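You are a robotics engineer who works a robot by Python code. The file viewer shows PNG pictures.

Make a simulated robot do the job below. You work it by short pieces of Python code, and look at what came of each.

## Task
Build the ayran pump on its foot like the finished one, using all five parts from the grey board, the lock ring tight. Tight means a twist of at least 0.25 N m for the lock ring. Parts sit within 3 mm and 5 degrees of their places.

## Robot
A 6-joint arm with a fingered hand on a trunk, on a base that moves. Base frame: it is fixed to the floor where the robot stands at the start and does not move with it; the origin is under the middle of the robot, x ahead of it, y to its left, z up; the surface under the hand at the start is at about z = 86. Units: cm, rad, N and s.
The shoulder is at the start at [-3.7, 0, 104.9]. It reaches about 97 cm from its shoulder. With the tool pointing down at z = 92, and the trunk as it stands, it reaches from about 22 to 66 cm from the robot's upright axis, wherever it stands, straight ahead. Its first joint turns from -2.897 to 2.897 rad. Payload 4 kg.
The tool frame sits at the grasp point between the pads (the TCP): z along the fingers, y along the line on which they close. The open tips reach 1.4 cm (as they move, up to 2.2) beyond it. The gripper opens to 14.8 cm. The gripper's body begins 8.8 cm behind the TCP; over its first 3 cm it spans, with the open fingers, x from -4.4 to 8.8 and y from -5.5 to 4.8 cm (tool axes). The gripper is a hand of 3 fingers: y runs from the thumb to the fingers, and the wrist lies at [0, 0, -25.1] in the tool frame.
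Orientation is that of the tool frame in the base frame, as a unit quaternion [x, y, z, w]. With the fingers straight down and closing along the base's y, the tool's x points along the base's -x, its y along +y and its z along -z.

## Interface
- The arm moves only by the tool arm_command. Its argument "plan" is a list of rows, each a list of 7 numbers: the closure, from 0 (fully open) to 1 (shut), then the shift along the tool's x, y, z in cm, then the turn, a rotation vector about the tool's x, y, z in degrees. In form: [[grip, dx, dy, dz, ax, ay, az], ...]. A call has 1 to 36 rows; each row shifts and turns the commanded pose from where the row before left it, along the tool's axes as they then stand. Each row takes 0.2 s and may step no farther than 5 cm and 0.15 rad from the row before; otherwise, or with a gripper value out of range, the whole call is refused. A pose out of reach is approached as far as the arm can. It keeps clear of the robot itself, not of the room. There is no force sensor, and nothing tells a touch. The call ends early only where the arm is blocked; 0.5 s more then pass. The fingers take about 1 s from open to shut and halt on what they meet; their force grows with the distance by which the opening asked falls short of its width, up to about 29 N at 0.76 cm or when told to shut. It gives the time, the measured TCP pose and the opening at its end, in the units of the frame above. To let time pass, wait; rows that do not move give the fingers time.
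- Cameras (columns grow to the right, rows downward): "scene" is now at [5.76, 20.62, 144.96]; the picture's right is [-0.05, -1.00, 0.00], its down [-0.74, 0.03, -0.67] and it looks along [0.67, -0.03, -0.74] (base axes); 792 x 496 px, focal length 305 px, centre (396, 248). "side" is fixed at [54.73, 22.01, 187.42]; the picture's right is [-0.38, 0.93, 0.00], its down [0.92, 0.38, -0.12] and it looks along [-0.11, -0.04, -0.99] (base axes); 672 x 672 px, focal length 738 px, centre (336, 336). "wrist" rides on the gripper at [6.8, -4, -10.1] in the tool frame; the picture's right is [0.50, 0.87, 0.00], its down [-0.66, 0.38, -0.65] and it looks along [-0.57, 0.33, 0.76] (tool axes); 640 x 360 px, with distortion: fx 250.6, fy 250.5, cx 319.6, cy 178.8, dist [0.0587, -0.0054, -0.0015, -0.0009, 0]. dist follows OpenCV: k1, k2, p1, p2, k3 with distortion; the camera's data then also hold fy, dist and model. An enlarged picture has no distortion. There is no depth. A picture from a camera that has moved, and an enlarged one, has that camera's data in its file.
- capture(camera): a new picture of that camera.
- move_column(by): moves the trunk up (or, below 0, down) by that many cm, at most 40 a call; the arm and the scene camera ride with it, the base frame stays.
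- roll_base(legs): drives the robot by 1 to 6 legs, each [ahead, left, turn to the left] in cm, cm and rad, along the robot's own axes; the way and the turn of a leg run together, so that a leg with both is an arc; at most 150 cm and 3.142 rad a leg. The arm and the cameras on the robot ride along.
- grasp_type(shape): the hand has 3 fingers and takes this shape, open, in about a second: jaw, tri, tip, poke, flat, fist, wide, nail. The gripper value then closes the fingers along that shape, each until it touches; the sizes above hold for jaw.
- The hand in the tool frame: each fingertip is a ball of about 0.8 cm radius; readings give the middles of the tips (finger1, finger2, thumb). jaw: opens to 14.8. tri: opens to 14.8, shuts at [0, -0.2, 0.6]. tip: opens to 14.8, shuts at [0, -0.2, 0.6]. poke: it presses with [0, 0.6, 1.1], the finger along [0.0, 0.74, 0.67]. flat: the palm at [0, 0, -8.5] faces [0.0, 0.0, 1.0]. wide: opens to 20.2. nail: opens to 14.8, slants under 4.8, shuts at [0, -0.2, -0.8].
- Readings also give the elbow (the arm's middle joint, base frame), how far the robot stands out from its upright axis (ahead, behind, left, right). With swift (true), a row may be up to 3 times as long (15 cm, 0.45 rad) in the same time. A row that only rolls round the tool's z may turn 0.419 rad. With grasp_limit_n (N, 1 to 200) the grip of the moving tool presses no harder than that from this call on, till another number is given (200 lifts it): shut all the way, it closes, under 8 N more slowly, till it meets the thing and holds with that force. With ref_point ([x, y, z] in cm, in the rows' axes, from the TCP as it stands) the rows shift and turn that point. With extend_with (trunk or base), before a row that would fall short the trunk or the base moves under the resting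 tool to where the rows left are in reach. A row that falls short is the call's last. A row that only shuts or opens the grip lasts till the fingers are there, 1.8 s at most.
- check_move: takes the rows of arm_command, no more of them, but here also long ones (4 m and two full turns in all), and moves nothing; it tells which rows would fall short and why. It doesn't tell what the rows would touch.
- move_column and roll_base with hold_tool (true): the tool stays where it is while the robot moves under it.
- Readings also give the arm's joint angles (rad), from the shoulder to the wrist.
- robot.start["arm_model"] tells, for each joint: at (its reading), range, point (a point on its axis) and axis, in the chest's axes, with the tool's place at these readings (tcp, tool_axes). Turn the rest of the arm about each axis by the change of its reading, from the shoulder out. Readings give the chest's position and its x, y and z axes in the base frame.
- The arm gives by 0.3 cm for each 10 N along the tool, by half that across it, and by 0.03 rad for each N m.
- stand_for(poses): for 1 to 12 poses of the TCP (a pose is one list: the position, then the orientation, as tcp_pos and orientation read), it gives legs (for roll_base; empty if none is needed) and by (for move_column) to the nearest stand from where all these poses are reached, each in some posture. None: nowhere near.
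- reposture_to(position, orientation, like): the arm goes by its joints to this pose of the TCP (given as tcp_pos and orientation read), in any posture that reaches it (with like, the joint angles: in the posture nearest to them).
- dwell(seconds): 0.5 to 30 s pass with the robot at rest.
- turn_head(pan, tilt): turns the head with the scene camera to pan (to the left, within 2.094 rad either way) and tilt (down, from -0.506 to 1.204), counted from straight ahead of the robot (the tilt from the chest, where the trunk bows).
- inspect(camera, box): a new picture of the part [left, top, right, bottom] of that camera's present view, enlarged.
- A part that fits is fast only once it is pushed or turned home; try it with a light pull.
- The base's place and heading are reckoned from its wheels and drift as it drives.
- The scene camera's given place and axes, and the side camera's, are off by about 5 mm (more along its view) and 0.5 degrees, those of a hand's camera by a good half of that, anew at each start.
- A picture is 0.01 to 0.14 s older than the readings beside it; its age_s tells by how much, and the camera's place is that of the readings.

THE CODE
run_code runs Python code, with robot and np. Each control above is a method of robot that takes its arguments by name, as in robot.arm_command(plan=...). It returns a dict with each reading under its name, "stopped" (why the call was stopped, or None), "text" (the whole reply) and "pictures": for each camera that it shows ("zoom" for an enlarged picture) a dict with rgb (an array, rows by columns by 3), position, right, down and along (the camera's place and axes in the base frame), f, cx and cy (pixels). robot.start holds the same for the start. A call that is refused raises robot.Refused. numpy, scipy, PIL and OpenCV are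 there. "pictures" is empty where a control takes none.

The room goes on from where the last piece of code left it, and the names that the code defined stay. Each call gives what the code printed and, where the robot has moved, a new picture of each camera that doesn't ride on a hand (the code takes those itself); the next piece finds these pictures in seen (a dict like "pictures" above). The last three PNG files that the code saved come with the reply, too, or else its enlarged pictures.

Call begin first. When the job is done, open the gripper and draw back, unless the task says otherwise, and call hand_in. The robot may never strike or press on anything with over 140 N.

Request:
begin()

```text
The code runs in /workdir/runs/start0.
clock: 0.0
tcp_pos: [32.49, -11.74, 110.0]
orientation: [0.0, 1.0, 0.0, 0.0]
width: 14.81
shape: jaw
fingertips: [[7.12, 4.17, 0.61], [-7.05, 4.02, 0.5], [0.0, -8.24, 0.58]]
joint angles: [0.37, -0.162, 0.0, 1.881, 0.068, 1.255, -1.957]
elbow: [1.02, 0.81, 141.97]
trunk travel left (down, up): [-20.0, 11.7]
robot x, y, heading: [-0.0, -0.06, -0.0]
stands out: [40.8, 30.9, 33.8, 26.0]
chest position: [-6.52, -0.04, 105.41]
chest axes: [[0.9839, 0.0, -0.1789], [0.0, 1.0, 0.0], [0.1789, 0.0, 0.9839]]
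head pan, tilt: [-0.047, 0.831]
at 0 s; pictures: scene, side
```

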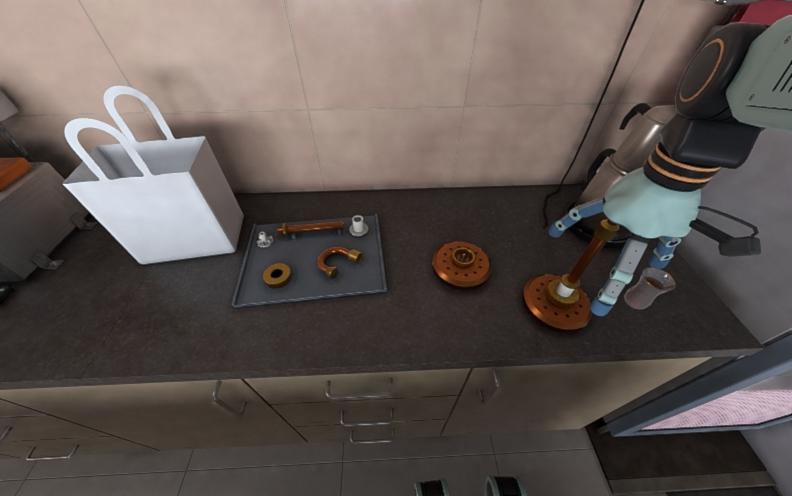

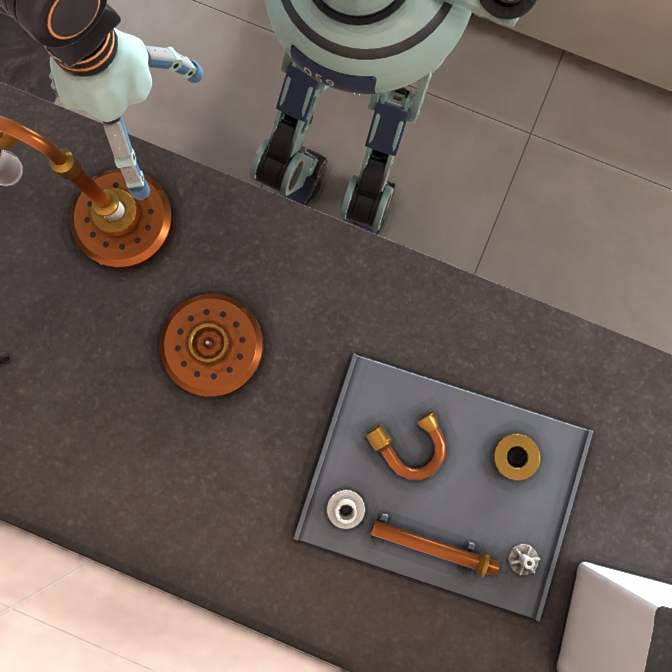

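```python
from PIL import Image
import json
print(robot.start.keys())
print(robot.start['text'])
print(robot.start['arm_model'])
def save(p,name):
    Image.fromarray(np.asarray(p['rgb']).astype(np.uint8)).save(name)
r=robot.inspect(camera='side',box=[290,340,610,660]); save(r['pictures']['zoom'],'a.png')
print(r['text'])
print({k:v for k,v in r['pictures']['zoom'].items() if k!='rgb'}, r['pictures']['zoom']['rgb'].shape)
r=robot.inspect(camera='scene',box=[225,195,405,315]); save(r['pictures']['zoom'],'b.png')
r=robot.inspect(camera='scene',box=[420,190,680,350]); save(r['pictures']['zoom'],'c.png')
```

```text
dict_keys(['stopped', 'text', 'clock', 'tcp_pos', 'orientation', 'width', 'shape', 'fingertips', 'joint angles', 'elbow', 'trunk travel left (down, up)', 'robot x, y, heading', 'stands out', 'chest position', 'chest axes', 'head pan, tilt', 'pictures', 'arm_model'])
clock: 0.0
tcp_pos: [32.49, -11.74, 110.0]
orientation: [0.0, 1.0, 0.0, 0.0]
width: 14.81
shape: jaw
fingertips: [[7.12, 4.17, 0.61], [-7.05, 4.02, 0.5], [0.0, -8.24, 0.58]]
joint angles: [0.37, -0.162, 0.0, 1.881, 0.068, 1.255, -1.957]
elbow: [1.02, 0.81, 141.97]
trunk travel left (down, up): [-20.0, 11.7]
robot x, y, heading: [-0.0, -0.06, -0.0]
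stands out: [40.8, 30.9, 33.8, 26.0]
chest position: [-6.52, -0.04, 105.41]
chest axes: [[0.9839, 0.0, -0.1789], [0.0, 1.0, 0.0], [0.1789, 0.0, 0.9839]]
head pan, tilt: [-0.047, 0.831]
{'at': [0.37001, -0.16249, 0.0, 1.88164, 0.06807, 1.25507, -1.95669], 'range': [[-2.86234, 2.86234], [-1.46608, 2.05949], [0.0, 0.0], [0.03491, 2.56563], [-2.86234, 2.86234], [-2.00713, 2.00713], [-3.00197, 3.00197]], 'point': [[3.0, 0.0, -16.75], [3.0, 0.0, 0.0], [1.31, 0.66, 11.08], [0.85, 0.83, 37.56], [11.57, -3.32, 39.69], [33.24, -11.73, 36.21], [34.49, -11.73, 29.33]], 'axis': [[0.0, 0.0, -1.0], [0.3617, 0.9323, 0.0], [0.0, 0.0, 0.0], [0.3617, 0.9323, 0.0], [0.9221, -0.3577, -0.1478], [0.3702, 0.9265, 0.0673], [0.179, -0.0001, -0.9838]], 'slides': [False, False, False, False, False, False, False], 'tcp': [37.73, -11.73, 11.55], 'tool_axes': [[-0.9838, -0.0001, -0.179], [0.0, 1.0, -0.0001], [0.179, -0.0001, -0.9838]]}
2.10 times; it has an f, cx and cy of its own
{'position': array([ 54.73,  22.01, 187.42]), 'right': array([-0.3796,  0.9252,  0.    ]), 'down': array([ 0.9187,  0.3769, -0.1177]), 'along': array([-0.1089, -0.0447, -0.9931]), 'f': 1550.8, 'cx': 96.6, 'cy': -8.4, 'age_s': 0.091} (672, 672, 3)
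at 0 s; pictures: a.png, b.png, c.png
```

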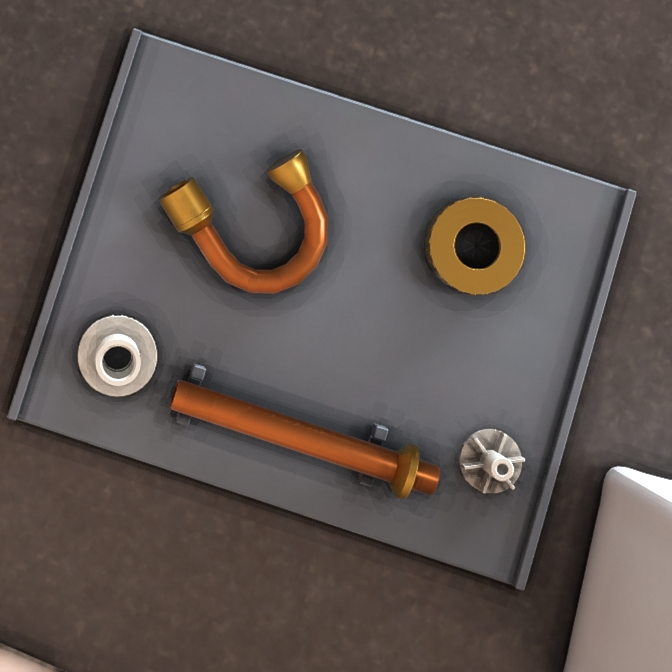

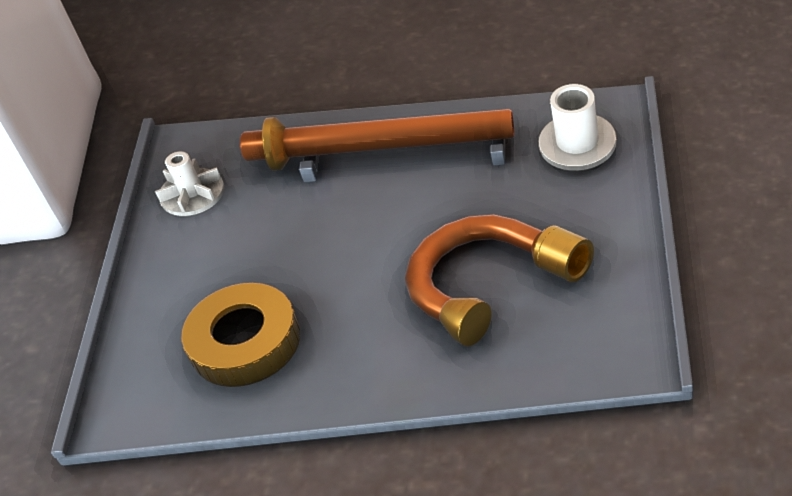

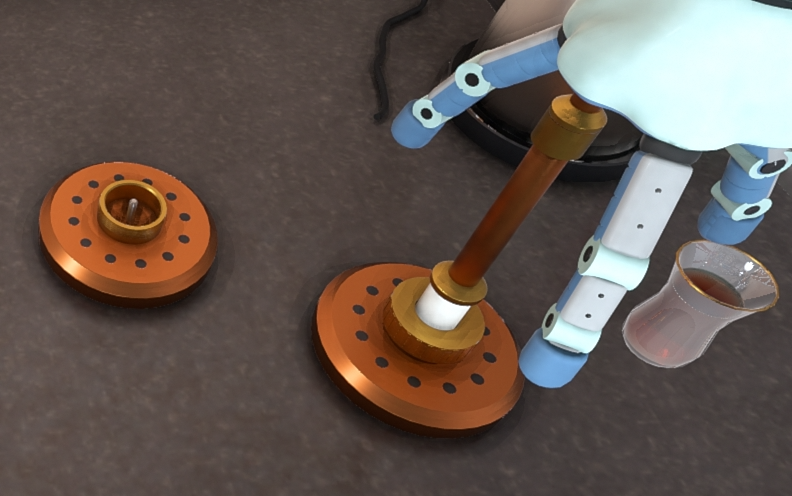

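```python
import cv2
from scipy.spatial.transform import Rotation as Rot
def ray(p,u,v):
    if 'dist' in p and p['dist'] is not None and np.any(np.asarray(p['dist'])!=0):
        K=np.array([[p['f'],0,p['cx']],[0,p.get('fy',p['f']),p['cy']],[0,0,1]])
        x,y=cv2.undistortPoints(np.array([[[u,v]]],float),K,np.array(p['dist'],float))[0,0]
    else:
        x=(u-p['cx'])/p['f']; y=(v-p['cy'])/p.get('fy',p['f'])
    d=np.array(p['along'])+x*np.array(p['right'])+y*np.array(p['down'])
    return np.array(p['position'],float), d/np.linalg.norm(d)
def onz(p,u,v,z):
    o,d=ray(p,u,v); return o+d*(z-o[2])/d[2]
def proj(p,X):
    X=np.atleast_2d(np.array(X,float))-np.array(p['position'])
    c=np.stack([X@np.array(p['right']),X@np.array(p['down']),X@np.array(p['along'])],1)
    K=np.array([[p['f'],0,p['cx']],[0,p.get('fy',p['f']),p['cy']],[0,0,1]])
    d=np.array(p['dist'],float) if ('dist' in p and p['dist'] is not None) else np.zeros(5)
    return cv2.projectPoints(c,np.zeros(3),np.zeros(3),K,d)[0][:,0,:]
def tri(*obs):
    A=np.zeros((3,3));b=np.zeros(3);rs=[]
    for p,u,v in obs:
        o,d=ray(p,u,v);M=np.eye(3)-np.outer(d,d);A+=M;b+=M@o;rs.append((o,M))
    X=np.linalg.solve(A,b)
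    return X,[round(float(np.linalg.norm(M@(X-o))),2) for o,M in rs]
def zoom(cam,box,name=None):
    p=robot.inspect(camera=cam,box=[int(b) for b in box])['pictures']['zoom']
    if name: save(p,name)
    return p
np.set_printoptions(precision=3,suppress=True)
z1=zoom('side',[150,285,270,405],'a.png')
z2=zoom('side',[0,90,200,290],'b.png')
z3=zoom('scene',[425,235,505,295],'c.png')
s=robot.start['pictures']
print(tri((s['side'],208,342),(s['scene'],464,257)))
print(tri((s['side'],518,456),(s['scene'],277,272)))
print(onz(s['side'],121,218,88))
```

```text
(array([51.291,  2.537, 91.13 ]), [0.09, 0.09])
(array([49.614, 45.536, 90.208]), [0.04, 0.04])
[ 39.915 -16.182  88.   ]
at 0 s; pictures: a.png, b.png, c.png
```

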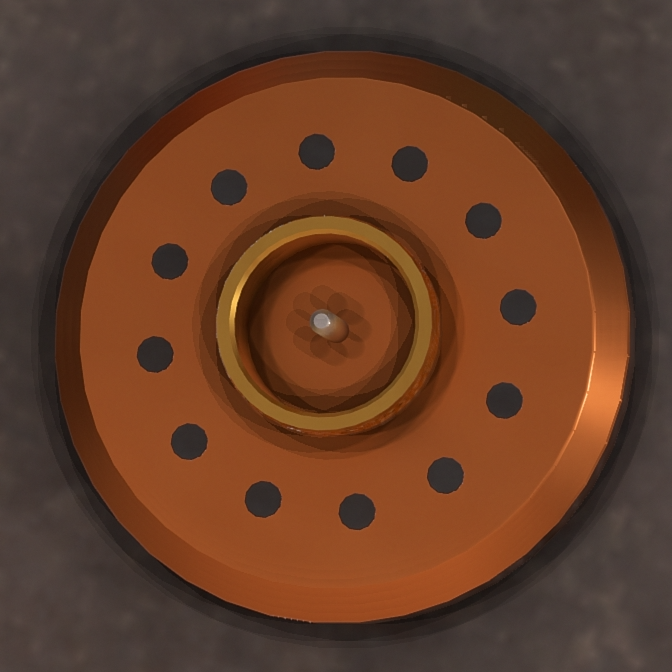

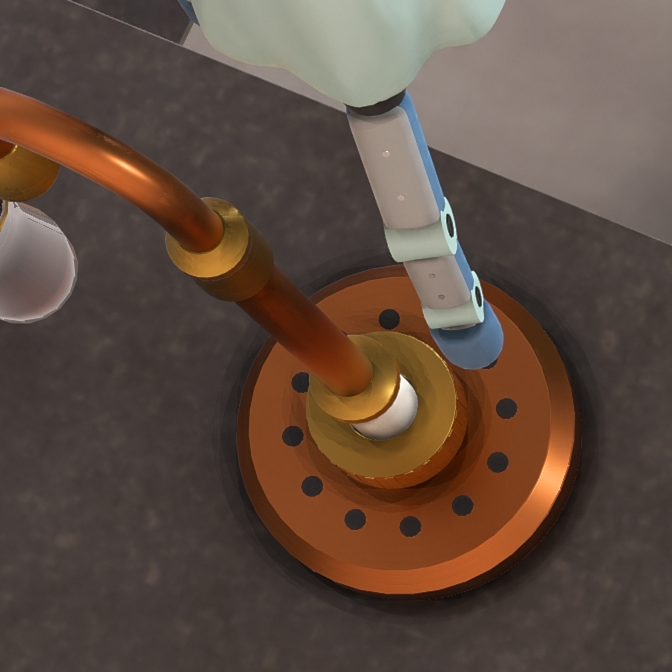

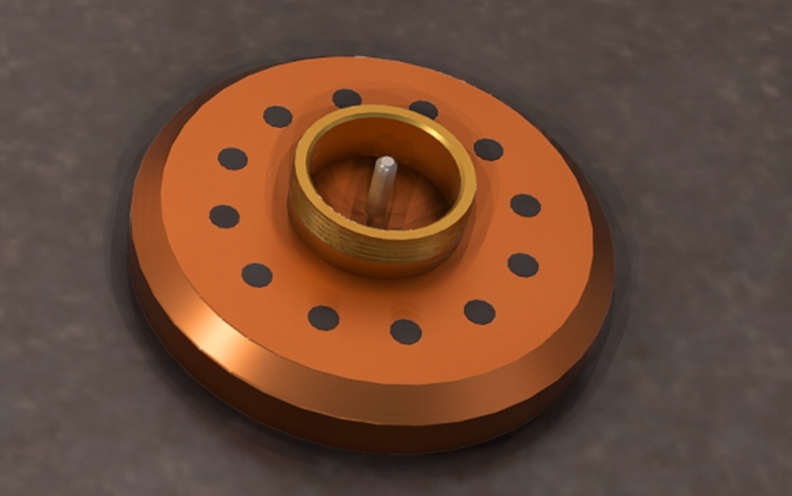

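```python
ST={'r':robot.start}
def upd(r):
    ST['r']=r; return r
def pose(r=None):
    r=r or ST['r']
    return np.array(r['tcp_pos'],float), Rot.from_quat(r['orientation'])
RD=Rot.from_quat([0,1,0,0])
def Rz(deg): return Rot.from_euler('z',deg,degrees=True)
def rows_to(p0,R0,p1,R1,g,step=4.0,astep=0.13,n=None):
    p1=np.array(p1,float)
    rv=(R0.inv()*R1).as_rotvec()
    if n is None:
        n=max(1,int(np.ceil(max(np.linalg.norm(p1-p0)/step,np.linalg.norm(rv)/astep)-1e-9)))
    rows=[];R=R0
    for i in range(n):
        d=R.inv().apply((p1-p0)/n)
        rows.append([g,*d.tolist(),*np.degrees(rv/n).tolist()])
        R=R*Rot.from_rotvec(rv/n)
    return rows
CMD={'p':pose()[0],'R':pose()[1],'g':0.0}
def show(r=None):
    r=r or ST['r']
    p,R=pose(r)
    print('t',r['clock'],'p',p,'err',p-CMD['p'],'Rerr(base,deg)',np.degrees((R*CMD['R'].inv()).as_rotvec()).round(2),'w',r['width'],'stop',r['stopped'],'q',r['joint angles'])
def go(p=None,R=None,g=None,step=4.0,astep=0.13,quiet=False,n=None,**kw):
    p=CMD['p'] if p is None else np.array(p,float)
    R=CMD['R'] if R is None else R
    g=CMD['g'] if g is None else g
    rows=rows_to(CMD['p'],CMD['R'],p,R,g,step,astep,n)
    for i in range(0,len(rows),36):
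        r=upd(robot.arm_command(plan=rows[i:i+36],**kw))
        if r['stopped']:
            print('STOPPED',r['text']); CMD['p'],CMD['R']=pose(r); CMD['g']=g; return r
    CMD.update(p=p,R=R,g=g)
    if not quiet: show(r)
    return r
def chk(p,R,p0=None,R0=None):
    rows=rows_to(CMD['p'] if p0 is None else p0,CMD['R'] if R0 is None else R0,p,R,CMD['g'],step=12,astep=0.4)
    r=robot.check_move(plan=rows); return r['text']
print(chk([32.5,5,116],RD))
r=go([32.49,3,110]); r=go([32.5,10,118])
print(r['text']); print(r['pictures'].keys())
```

```text
every row is in reach
fingertips at the last pose, as now bent (base frame): [[25.4, 9.1, 115.4], [39.6, 9.1, 115.4], [32.5, -3.2, 115.4]]
t 1.3 p [ 32.49   3.29 109.96] err [ 0.    0.29 -0.04] Rerr(base,deg) [-0.46  0.    0.  ] w 14.81 stop None q [-0.108, -0.216, 0.0, 1.929, -0.024, 1.251, -1.456]
t 2.4 p [ 32.42  10.38 117.98] err [-0.08  0.38 -0.02] Rerr(base,deg) [-0.34 -0.11  0.  ] w 14.81 stop None q [-0.347, -0.199, 0.0, 1.689, -0.066, 1.484, -1.223]
clock: 2.4
tcp_pos: [32.42, 10.38, 117.98]
orientation: [0.0, 1.0, -0.003, 0.001]
width: 14.81
shape: jaw
fingertips: [[7.12, 4.17, 0.61], [-7.05, 4.02, 0.5], [0.0, -8.24, 0.58]]
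joint angles: [-0.347, -0.199, 0.0, 1.689, -0.066, 1.484, -1.223]
elbow: [-0.14, -1.32, 142.34]
joints allow a turn about the tool's z of: [4.189, -1.745]
trunk travel left (down, up): [-20.0, 11.7]
robot x, y, heading: [-0.0, -0.06, -0.0]
stands out: [40.6, 30.9, 33.8, 26.0]
chest position: [-6.51, -0.03, 105.41]
chest axes: [[0.9839, 0.0, -0.1789], [0.0, 1.0, -0.0001], [0.1789, 0.0001, 0.9839]]
head pan, tilt: [-0.047, 0.831]
dict_keys([])
at 2 s; pictures: scene, side
```

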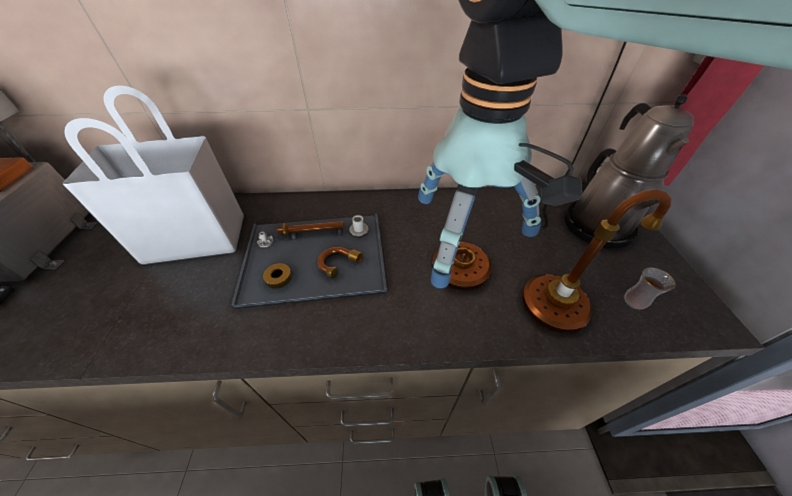

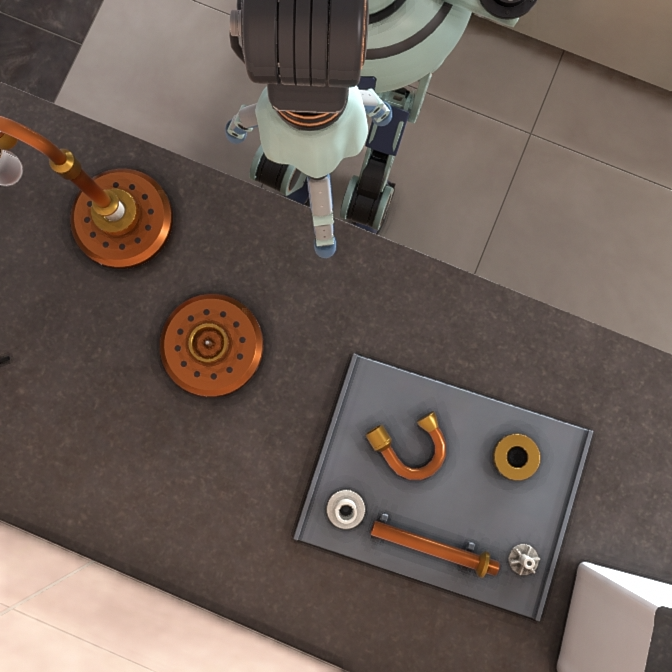

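```python
z1=zoom('scene',[500,175,700,340],'a.png')
z2=zoom('side',[0,100,180,280],'b.png')
r=robot.capture(camera='wrist'); w=r['pictures']['wrist']; save(w,'c.png')
print({k:v for k,v in w.items() if k!='rgb'})
print(r['text'])
print(r.keys())
```

```text
{'position': array([ 25.51,   6.33, 127.95]), 'right': array([-0.5  ,  0.866, -0.005]), 'down': array([0.653, 0.381, 0.654]), 'along': array([ 0.569,  0.324, -0.756]), 'f': 250.6, 'cx': 319.6, 'cy': 178.8, 'fy': 250.5, 'dist': array([ 0.059, -0.005, -0.002, -0.001,  0.   ]), 'model': 'radial', 'age_s': 0.036}
taken
dict_keys(['stopped', 'text', 'taken', 'pictures'])
at 2 s; pictures: a.png, b.png, c.png
```

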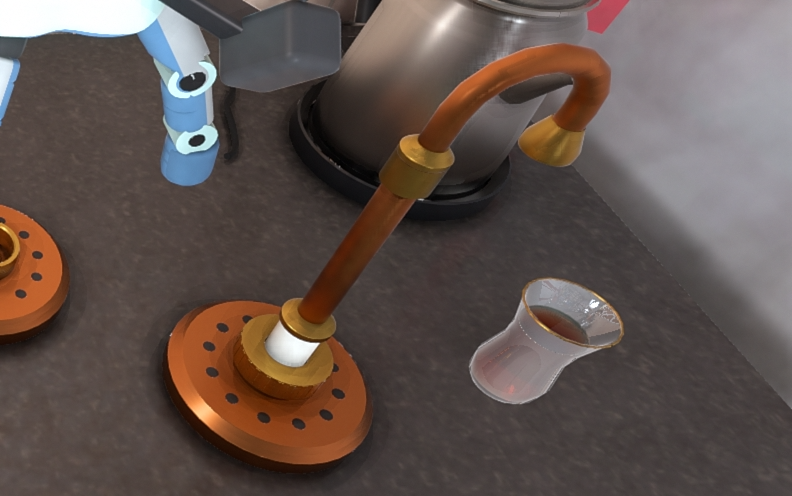

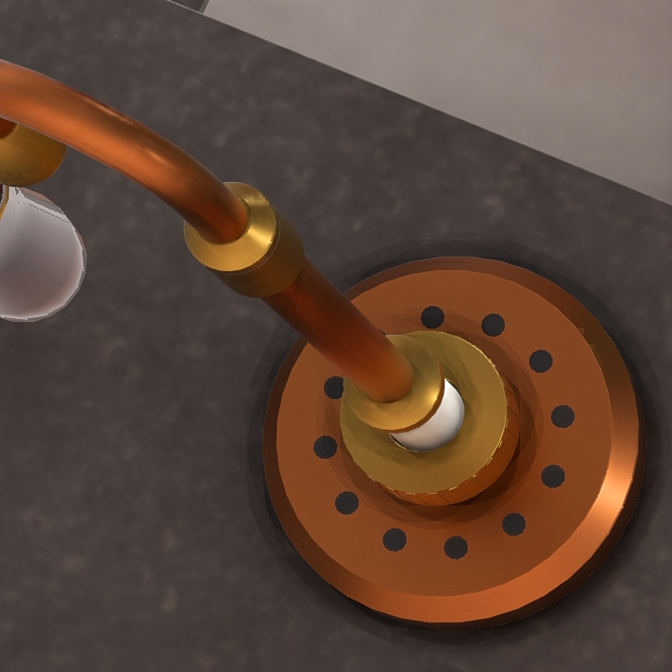

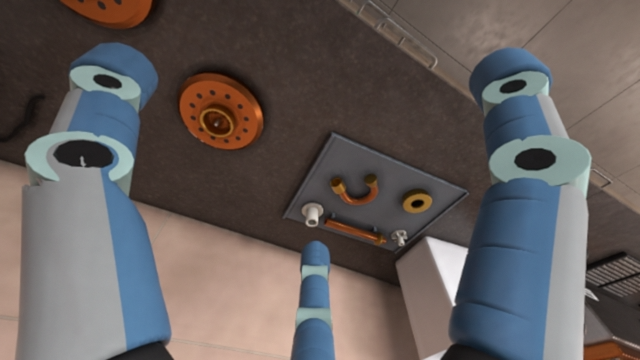

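```python
Z={}
def zc(cam,X,half=None,name=None):
    p=seen[cam] if cam!='wrist' else None
    u,v=proj(p,X)[0]
    if cam=='side':
        h=half or 56; box=[u-h,v-h,u+h,v+h]
    else:
        h=half or 66; box=[u-h,v-h*496/792,u+h,v+h*496/792]
    return zoom(cam,box,name)
Z['imp_side']=zoom('side',[468,504,580,616]); Z['cov_side']=zoom('side',[290,454,402,566]);Z['ring_side']=zoom('side',[462,400,574,512]); Z['sp_side']=zoom('side',[352,390,464,502])
def montage(ps,name,cols=2):
    ims=[np.asarray(p['rgb'] if isinstance(p,dict) else p) for p in ps]
    h=max(i.shape[0] for i in ims);w=max(i.shape[1] for i in ims)
    rows=(len(ims)+cols-1)//cols
    M=np.zeros((h*rows,w*cols,3),np.uint8)
    for k,i in enumerate(ims):
        M[(k//cols)*h:(k//cols)*h+i.shape[0],(k%cols)*w:(k%cols)*w+i.shape[1]]=i
    Image.fromarray(M).save(name)
montage([Z['imp_side'],Z['cov_side'],Z['ring_side'],Z['sp_side']],'a.png')
Z['L_sc']=zoom('scene',[240,213,372,296],'b.png')
Z['R_sc']=zoom('scene',[280,203,412,286],'c.png')
```

```text
at 2 s; pictures: a.png, b.png, c.png
```

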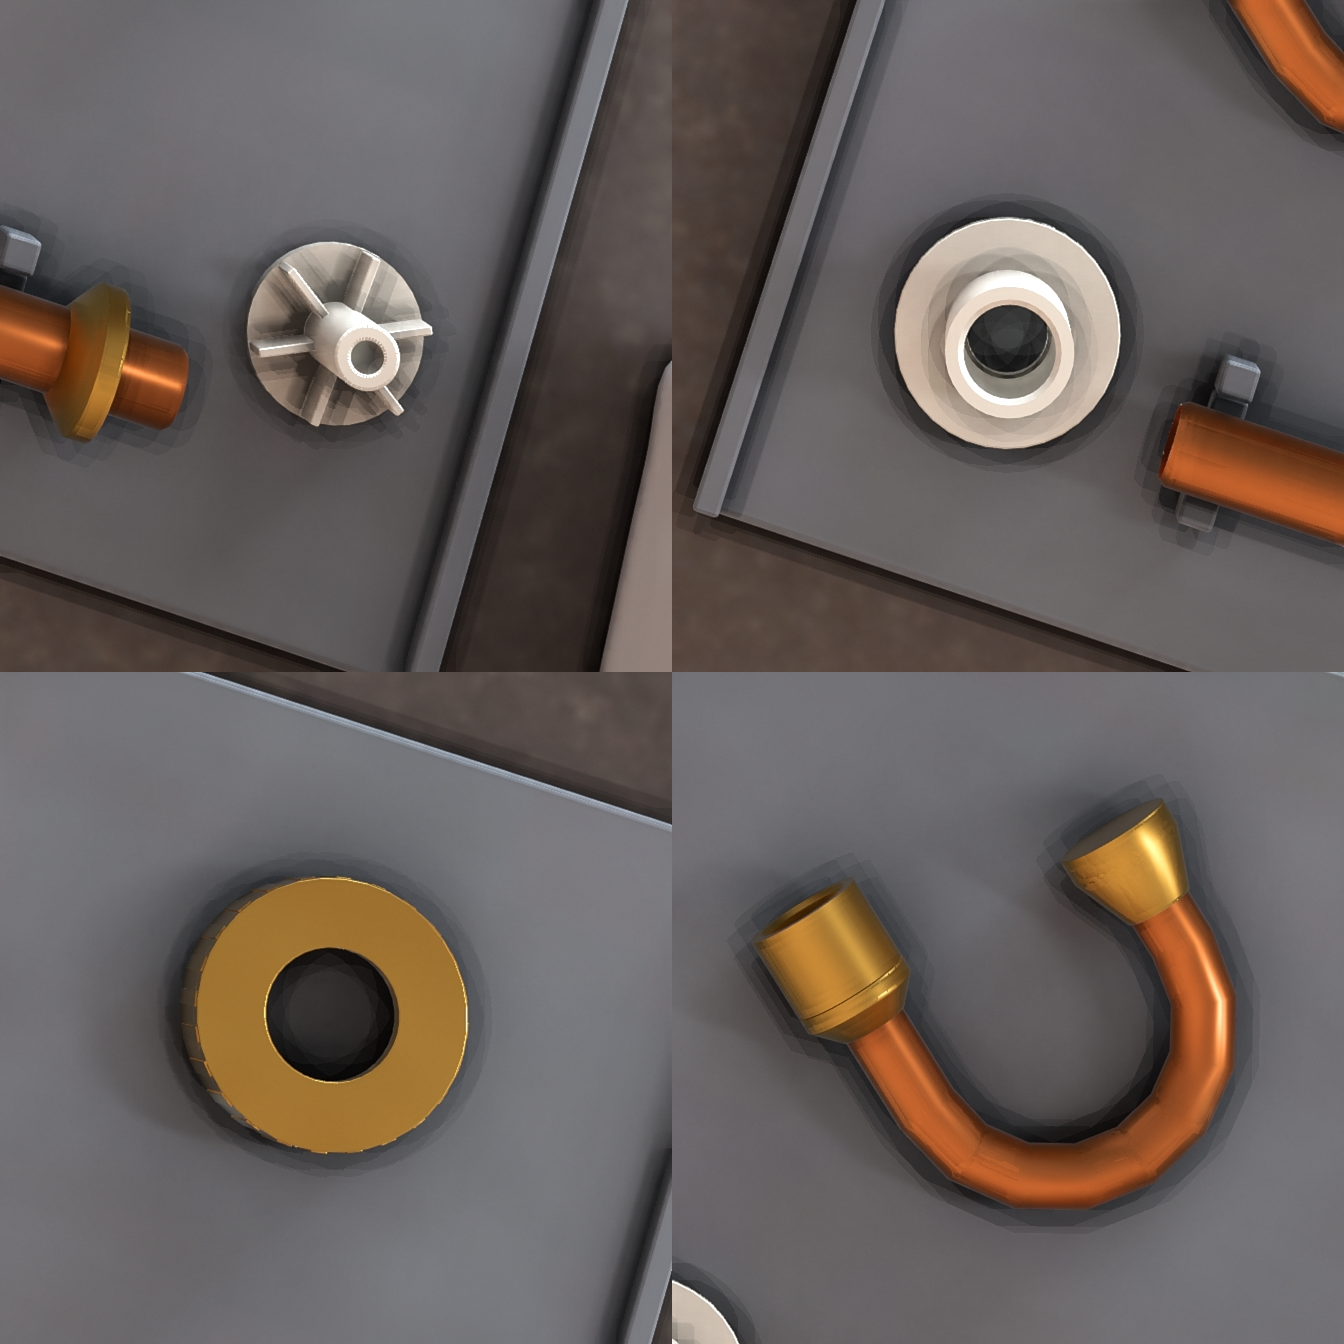

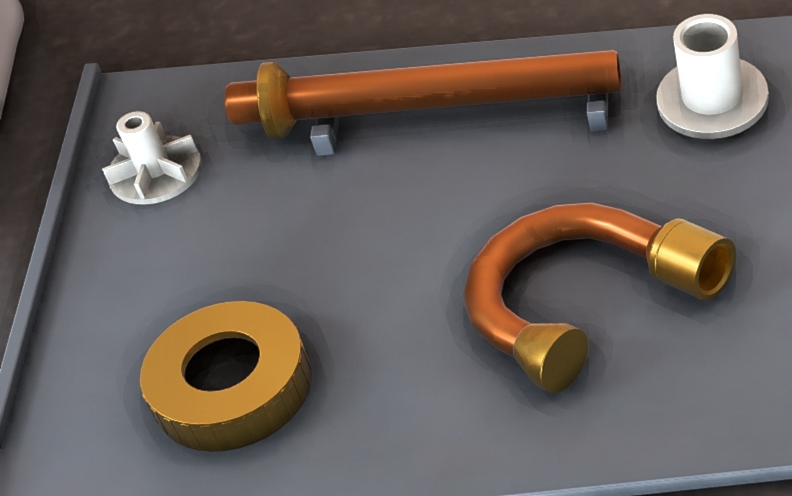

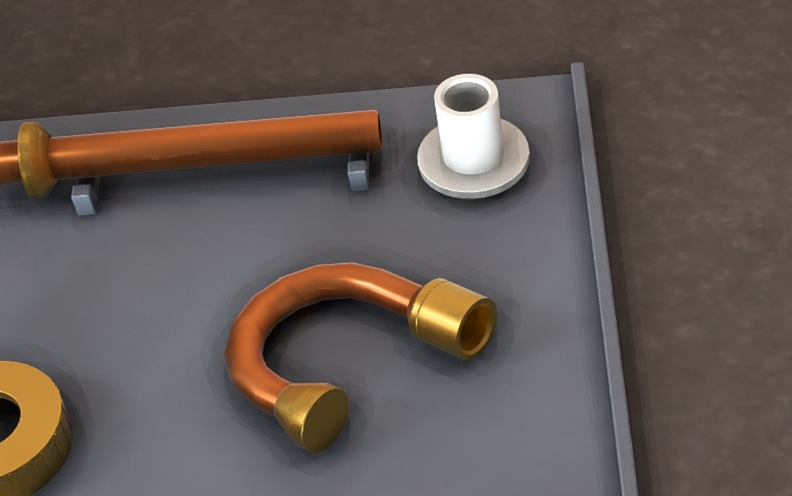

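```python
def diam(p,px,X):
    return px*((np.array(X)-p['position'])@p['along'])/p['f']
X,e=tri((Z['imp_side'],366,358),(Z['L_sc'],134,122)); print('imp top',X,e,'hub',diam(Z['imp_side'],67,X),'hole',diam(Z['imp_side'],30,X))
X2,e=tri((Z['imp_side'],336,334),(Z['L_sc'],153,172)); print('imp disc',X2,e,diam(Z['imp_side'],180,X2))
X,e=tri((Z['cov_side'],1009-672,352),(Z['R_sc'],467,94)); print('cov top',X,e,diam(Z['cov_side'],128,X),diam(Z['cov_side'],92,X))
X,e=tri((Z['cov_side'],1007-672,333),(Z['R_sc'],473,156)); print('cov flange',X,e,diam(Z['cov_side'],226,X))
X,e=tri((Z['ring_side'],332,1014-672),(Z['L_sc'],221,361)); print('ring top',X,e,diam(Z['ring_side'],272,X),diam(Z['ring_side'],134,X))
X,e=tri((Z['sp_side'],803-672,908-672),(Z['R_sc'],478,326)); print('sp socket mouth',X,e,diam(Z['sp_side'],118,X))
X,e=tri((Z['sp_side'],1113-672,832-672),(Z['R_sc'],325,421)); print('sp nozzle',X,e,diam(Z['sp_side'],118,X))
X,e=tri((Z['cov_side'],1170-672,444),(Z['R_sc'],379,130)); print('riser top end',X,e,diam(Z['cov_side'],88,X))
X,e=tri((Z['imp_side'],178,392),(Z['L_sc'],228,104)); print('riser low end',X,e,diam(Z['imp_side'],84,X))
X,e=tri((Z['imp_side'],100,363),(Z['L_sc'],268,100)); print('riser collar',X,e,diam(Z['imp_side'],160,X))
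X,e=tri((Z['cov_side'],1,1),(Z['R_sc'],1,1))
zf_side=zoom('side',[152,287,264,399],'a.png'); zf_sc=zoom('scene',[396,222,528,305],'b.png')
print(robot.stand_for(poses=[[51.3,2.5,93,0,1,0,0],[63,52,91,0,1,0,0],[51.3,2.5,120,0,1,0,0],[49.6,45.5,91,0,1,0,0]]))
```

```text
imp top [61.751 51.569 90.759] [0.14, 0.14] hub 1.4200235039037106 hole 0.6358314196583779
imp disc [61.742 51.716 87.724] [0.15, 0.15] 3.93721037200794
cov top [64.579 27.557 92.146] [0.12, 0.12] 2.6952040786308 1.9371779315158875
cov flange [64.601 27.604 88.425] [0.15, 0.15] 4.9469499707168785
ring top [49.715 45.733 89.575] [0.12, 0.12] 5.933525307208213 2.9231337910511046
sp socket mouth [53.537 26.974 89.652] [0.08, 0.08] 2.583320884076698
sp nozzle [49.388 32.725 89.187] [0.11, 0.11] 2.600809570434947
riser top end [65.327 31.686 89.507] [0.14, 0.14] 1.8997195560853424
riser low end [64.044 48.499 89.442] [0.15, 0.15] 1.8029932914133049
riser collar [64.101 46.732 89.55 ] [0.18, 0.18] 3.433018312053859
{'stopped': None, 'text': 'legs: [[0.0, 30.0, 0.0]]\nby: 10.0', 'legs': [[0.0, 30.0, 0.0]], 'by': 10.0, 'pictures': {}}
at 2 s; pictures: scene, side, a.png, b.png
```

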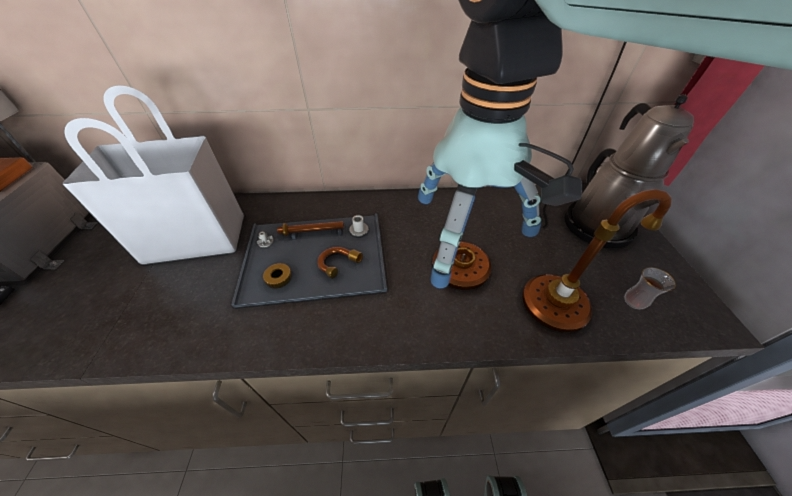

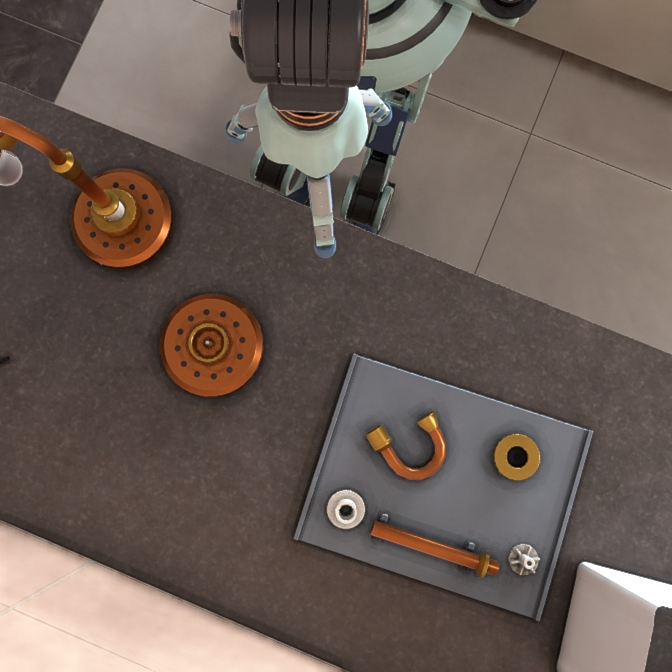

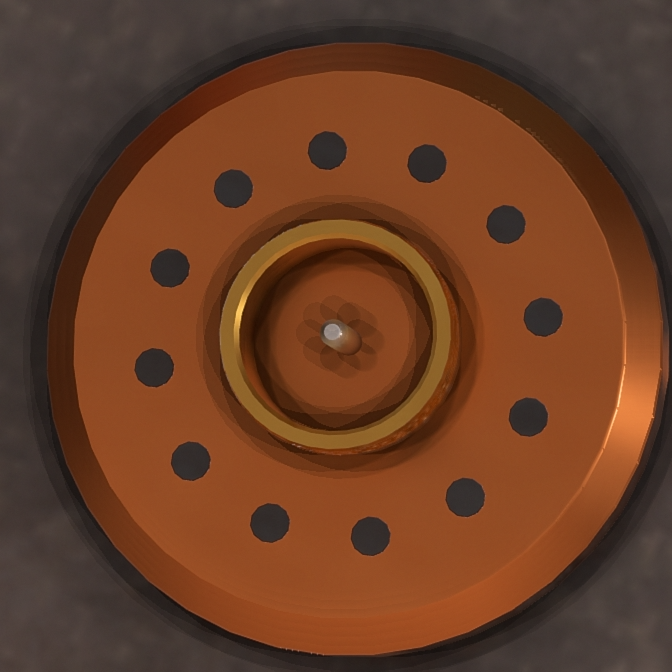

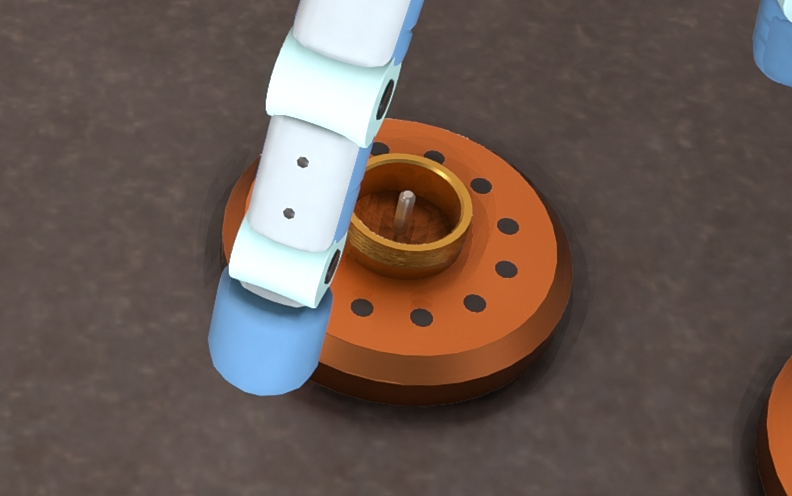

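```python
s=robot.start['pictures']
print('edge',onz(s['side'],200,163,86.5),onz(s['side'],600,322,86.5))
print('wall',onz(s['side'],0,520,86.5),onz(s['side'],340,668,86.5))
print('bag top corner',tri((s['side'],582,565),(s['scene'],168,177)),tri((s['side'],582,565),(s['scene'],206,137)), 'bag base',onz(s['scene'],236,252,86.5),onz(s['scene'],243,217,86.5))
print('board',[onz(s['side'],u,v,87.5) for u,v in [(355,355),(592,431),(541,618),(295,540)]])
print('fin foot',tri((z2,451,440),(z1,268,375)))
print('fin ring top',tri((z2,424,412),(z1,287,350)))
print('fin collar',tri((z2,392,380),(z1,309,318)))
print('fin socket top',tri((z2,231,226),(z1,426,154)))
print('fin nozzle',tri((z2,14,140),(z1,551,145)))
print('pin',tri((zf_side,333,332),(zf_sc,408,194)))
print('rim',tri((zf_side,336,335),(zf_sc,407,203)))
AM=robot.start['arm_model']
q0=np.array(AM['at']);AX=np.array(AM['axis']);PT=np.array(AM['point']);RG=np.array(AM['range'])
T0p=np.array(AM['tcp']);T0R=np.array(AM['tool_axes']).T
print(T0R, np.array(robot.start['chest axes']).T@T0R)
def fk(q,chp,chR,full=False):
    R=np.eye(3);t=np.zeros(3);pts=[]
    for i in range(7):
        pts.append(chp+chR@(R@PT[i]+t))
        if i==2: continue
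        a=AX[i]/np.linalg.norm(AX[i]);Ri=Rot.from_rotvec(a*(q[i]-q0[i])).as_matrix()
        ti=PT[i]-Ri@PT[i]
        t=R@ti+t;R=R@Ri
    p=chp+chR@(R@T0p+t);Rt=chR@R@T0R
    if full: return p,Rot.from_matrix(Rt),np.array(pts)
    return p,Rot.from_matrix(Rt)
def chest(r=None):
    r=r or ST['r']; return np.array(r['chest position'],float),np.array(r['chest axes']).T
p,R=fk(ST['r']['joint angles'],*chest()); print(p,R.as_quat(),pose())
```

```text
edge [28.159 -9.7   86.5  ] [28.044 50.416 86.5  ]
wall [ 83.622 -14.683  86.5  ] [83.872 34.528 86.5  ]
bag top corner (array([ 55.966,  54.688, 111.973]), [5.14, 5.14]) (array([ 57.39 ,  49.302, 118.531]), [1.86, 1.86]) bag base [59.631 59.171 86.5  ] [73.146 61.276 86.5  ]
board [array([45.198, 20.887, 87.5  ]), array([42.609, 54.169, 87.5  ]), array([67.873, 56.282, 87.5  ]), array([70.898, 22.794, 87.5  ])]
fin foot (array([ 40.078, -15.769,  89.051]), [0.04, 0.04])
fin ring top (array([ 40.005, -15.804,  92.298]), [0.07, 0.07])
fin collar (array([ 39.987, -15.761,  96.03 ]), [0.09, 0.09])
fin socket top (array([ 39.999, -15.78 , 110.878]), [0.09, 0.09])
fin nozzle (array([ 40.08 , -22.531, 111.164]), [0.05, 0.05])
pin (array([51.385,  2.658, 91.927]), [0.09, 0.09])
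rim (array([51.399,  2.617, 91.377]), [0.08, 0.08])
[[-0.984  0.     0.179]
 [-0.     1.    -0.   ]
 [-0.179 -0.    -0.984]] [[-1. -0.  0.]
 [-0.  1. -0.]
 [-0. -0. -1.]]
[ 32.513  10.203 118.   ] [ 0.     1.    -0.003  0.   ] (array([ 32.42,  10.38, 117.98]), Rotation.from_matrix(array([[-1.   ,  0.   ,  0.002],
                            [-0.   ,  1.   , -0.006],
                            [-0.002, -0.006, -1.   ]])))
at 2 s; pictures: none, as the robot has not moved
```

```python
from scipy.optimize import least_squares
IDX=[0,1,3,4,5,6]
def ik(p,R,chp,chR,qi):
    def f(x):
        q=np.zeros(7);q[IDX]=x
        pp,RR=fk(q,chp,chR)
        return np.r_[(pp-p)/10,(RR*R.inv()).as_rotvec()]
    x0=np.clip(np.array(qi,float)[IDX],RG[IDX,0]+1e-3,RG[IDX,1]-1e-3)
    s=least_squares(f,x0,bounds=(RG[IDX,0],RG[IDX,1]))
    q=np.zeros(7);q[IDX]=s.x
    return q,np.linalg.norm(s.fun)
def frame(z,x):
    z=np.array(z,float);z/=np.linalg.norm(z);x=np.array(x,float);x=x-z*(x@z);x/=np.linalg.norm(x)
    return Rot.from_matrix(np.stack([x,np.cross(z,x),z],1))
chp0,chR0=chest()
def sph(az,el):
    az,el=np.radians([az,el]);return np.array([np.cos(az)*np.cos(el),np.sin(az)*np.cos(el),np.sin(el)])
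for bx,by in [(0,28),(4,26),(6,22)]:
    chp=chp0+[bx,by,0]
    az=np.degrees(np.arctan2(2.6-by,51.4-bx+3.7))
    print('base',bx,by,az)
    tests={'imp':([61.7,51.6,90],RD,[0,0,0,1.5,0,1.2,-1.5]),'imp+10':([61.7,51.6,100],RD,[0,0,0,1.5,0,1.2,-1.5]),'cov':([64.6,27.6,91],RD,[0,0,0,1.5,0,1.2,-1.5]),
     'foot':([51.4,2.6,92],RD,[0,0,0,1.5,0,1.2,-1.5]),'foot120':([51.4,2.6,120],RD,[0,0,0,1.5,0,1.2,-1.5]),
     'riser':([64.6,39,89.5],Rz(90)*RD,[0,0,0,1.5,0,1.2,-2.8]),
     'riser2':([64.6,39,89.5],Rz(90)*RD,[0,0,0,1.5,0,1.2,2.8]),
     'riser3':([64.6,39,89.5],Rz(90)*RD,[0,0,0,1.5,0,1.2,0]),
     'hor':([51.4,2.6,103],frame(sph(az,0),[0,0,1]),[0,0,0,2.2,0,-1,1.5]),
     'hor30':([51.4,2.6,103],frame(sph(az,-30),[0,0,1]),[0,0,0,2.2,0,-1,1.5]),
     'hor_sp':([51.4,2.6,113],frame(sph(az,0),[0,0,1]),[0,0,0,2.2,0,-1,1.5]),}
    for k,(p,R,qi) in tests.items():
        q,e=ik(np.array(p,float),R,chp,chR0,qi); print('  ',k,q,round(e,3))
```

```text
base 0 28 -24.74875826172301
   imp [-0.362  0.915  0.     0.711 -0.065  1.347 -1.2  ] 0.0
   imp+10 [-0.372  0.963  0.     0.326 -0.065  1.685 -1.212] 0.0
   cov [ 0.006  0.835  0.     0.82   0.001  1.307 -1.577] 0.0
   foot [ 0.455  0.583  0.     1.31   0.089  1.088 -2.061] 0.0
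   foot120 [ 0.496  0.691  0.     0.272  0.095  2.007 -2.019] 0.013
   riser [-0.167  0.891  0.     0.756 -0.031  1.317 -2.969] 0.0
   riser2 [-0.105  0.826  0.     0.893  0.142  1.197  3.002] 0.253
   riser3 [-0.105  0.826  0.     0.893  0.142  1.197  3.002] 0.253
   hor [ 0.435  0.37   0.     2.33   0.003 -1.292  1.645] 0.0
   hor30 [ 0.461  0.116  0.     2.175 -0.167 -0.366  1.785] 0.0
   hor_sp [ 0.457  0.104  0.     2.302 -0.023 -0.999  1.662] 0.0
base 4 26 -24.60425767693581
   imp [-0.413  0.785  0.     0.976 -0.077  1.217 -1.137] 0.0
   imp+10 [-0.425  0.732  0.     0.789 -0.074  1.457 -1.144] 0.0
   cov [-0.027  0.684  0.     1.114 -0.005  1.163 -1.543] 0.0
   foot [ 0.454  0.467  0.     1.524  0.094  0.991 -2.07 ] 0.0
   foot120 [ 0.498  0.39   0.     0.828  0.087  1.764 -2.046] 0.0
   riser [-0.209  0.746  0.     1.046 -0.04   1.173 -2.92 ] 0.0
   riser2 [-0.132  0.697  0.     1.154  0.18   1.065  3.002] 0.266
   riser3 [-0.132  0.697  0.     1.154  0.18   1.065  3.002] 0.266
   hor [ 0.432  0.321  0.     2.469  0.003 -1.382  1.645] 0.0
   hor30 [ 0.462  0.023  0.     2.315 -0.156 -0.413  1.77 ] 0.0
   hor_sp [ 0.458  0.017  0.     2.438 -0.025 -1.048  1.663] 0.0
base 6 22 -21.55957154365478
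   imp [-0.483  0.785  0.     0.987 -0.089  1.212 -1.063] 0.0
   imp+10 [-0.497  0.73   0.     0.802 -0.086  1.451 -1.071] 0.0
   cov [-0.095  0.631  0.     1.219 -0.019  1.113 -1.469] 0.0
   foot [ 0.399  0.382  0.     1.668  0.087  0.927 -2.016] 0.0
   foot120 [ 0.442  0.254  0.     1.043  0.077  1.682 -1.998] 0.0
   riser [-0.279  0.715  0.     1.112 -0.054  1.141 -2.844] 0.0
   riser2 [-0.184  0.653  0.     1.251  0.224  0.996  3.002] 0.312
   riser3 [-0.184  0.653  0.     1.251  0.224  0.996  3.002] 0.312
   hor [ 0.378  0.291  0.     2.566  0.004 -1.457  1.636] 0.022
   hor30 [ 0.407 -0.054  0.     2.417 -0.135 -0.44   1.742] 0.0
   hor_sp [ 0.404 -0.056  0.     2.539 -0.025 -1.079  1.653] 0.0
at 2 s; pictures: none, as the robot has not moved
```

```python
r=upd(robot.turn_head(pan=1.5,tilt=1.0)); print(r['pictures'].keys())
p=robot.capture(camera='scene')['pictures']['scene']; save(p,'a.png')
r=upd(robot.turn_head(pan=-0.047,tilt=0.831)); show()
```

```text
dict_keys([])
t 6.4 p [ 32.44  10.34 117.94] err [-0.06  0.34 -0.06] Rerr(base,deg) [0. 0. 0.] w 14.81 stop None q [-0.342, -0.199, 0.0, 1.689, -0.061, 1.482, -1.229]
at 6 s; pictures: scene, side, a.png
```

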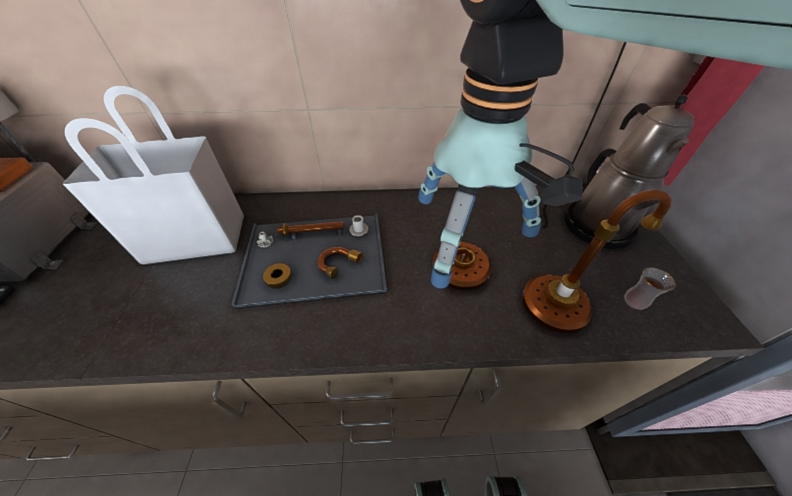

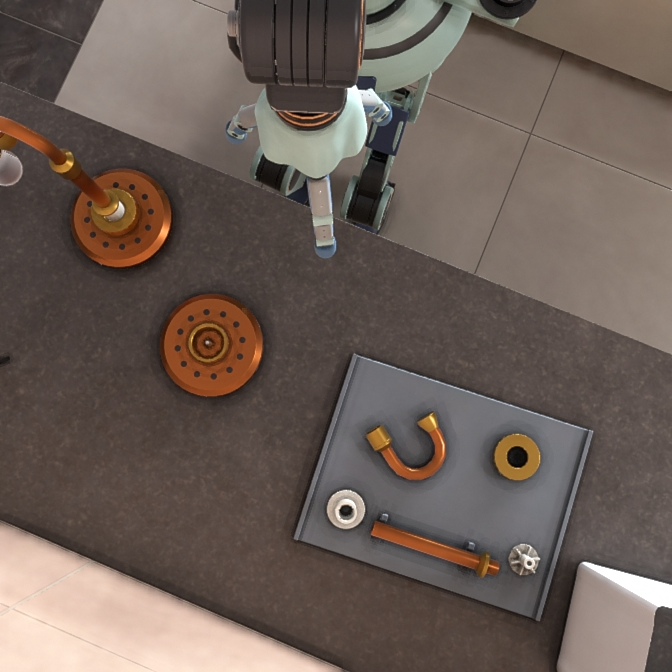

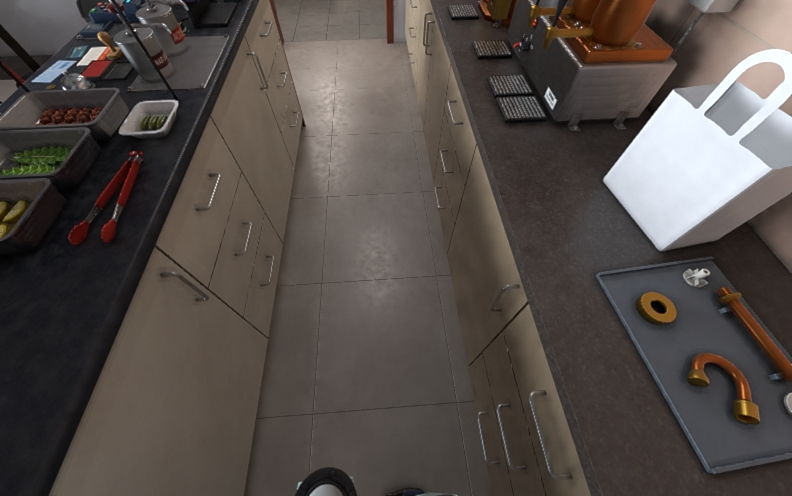

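```python
r=upd(robot.roll_base(legs=[[2.5,25,0]])); print(r['text'])
r=upd(robot.turn_head(pan=-0.35,tilt=0.85))
print(r['text'])
CMD['p'],CMD['R']=pose()
```

```text
clock: 9.4
tcp_pos: [35.03, 34.68, 117.92]
orientation: [0.002, 1.0, 0.0, 0.0]
width: 14.81
shape: jaw
fingertips: [[7.12, 4.17, 0.61], [-7.05, 4.02, 0.5], [0.0, -8.24, 0.58]]
joint angles: [-0.342, -0.199, 0.0, 1.689, -0.061, 1.482, -1.229]
elbow: [2.39, 23.41, 142.38]
trunk travel left (down, up): [-20.0, 11.7]
robot x, y, heading: [2.55, 25.2, -0.006]
stands out: [40.7, 30.9, 33.9, 26.0]
chest position: [-4.04, 24.69, 105.49]
chest axes: [[0.9839, -0.0052, -0.1788], [0.0053, 1.0, -0.0002], [0.1788, -0.0008, 0.9839]]
head pan, tilt: [-0.047, 0.831]
clock: 10.7
tcp_pos: [35.04, 34.69, 117.92]
orientation: [0.002, 1.0, 0.0, 0.0]
width: 14.81
shape: jaw
fingertips: [[7.12, 4.17, 0.61], [-7.05, 4.02, 0.5], [0.0, -8.24, 0.58]]
joint angles: [-0.342, -0.199, 0.0, 1.689, -0.061, 1.482, -1.229]
elbow: [2.39, 23.41, 142.38]
trunk travel left (down, up): [-20.0, 11.7]
robot x, y, heading: [2.56, 25.22, -0.006]
stands out: [40.7, 30.9, 35.5, 26.0]
chest position: [-4.03, 24.69, 105.49]
chest axes: [[0.9839, -0.0052, -0.1789], [0.0053, 1.0, 0.0], [0.1789, -0.0009, 0.9839]]
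head pan, tilt: [-0.351, 0.85]
at 11 s; pictures: scene, side
```

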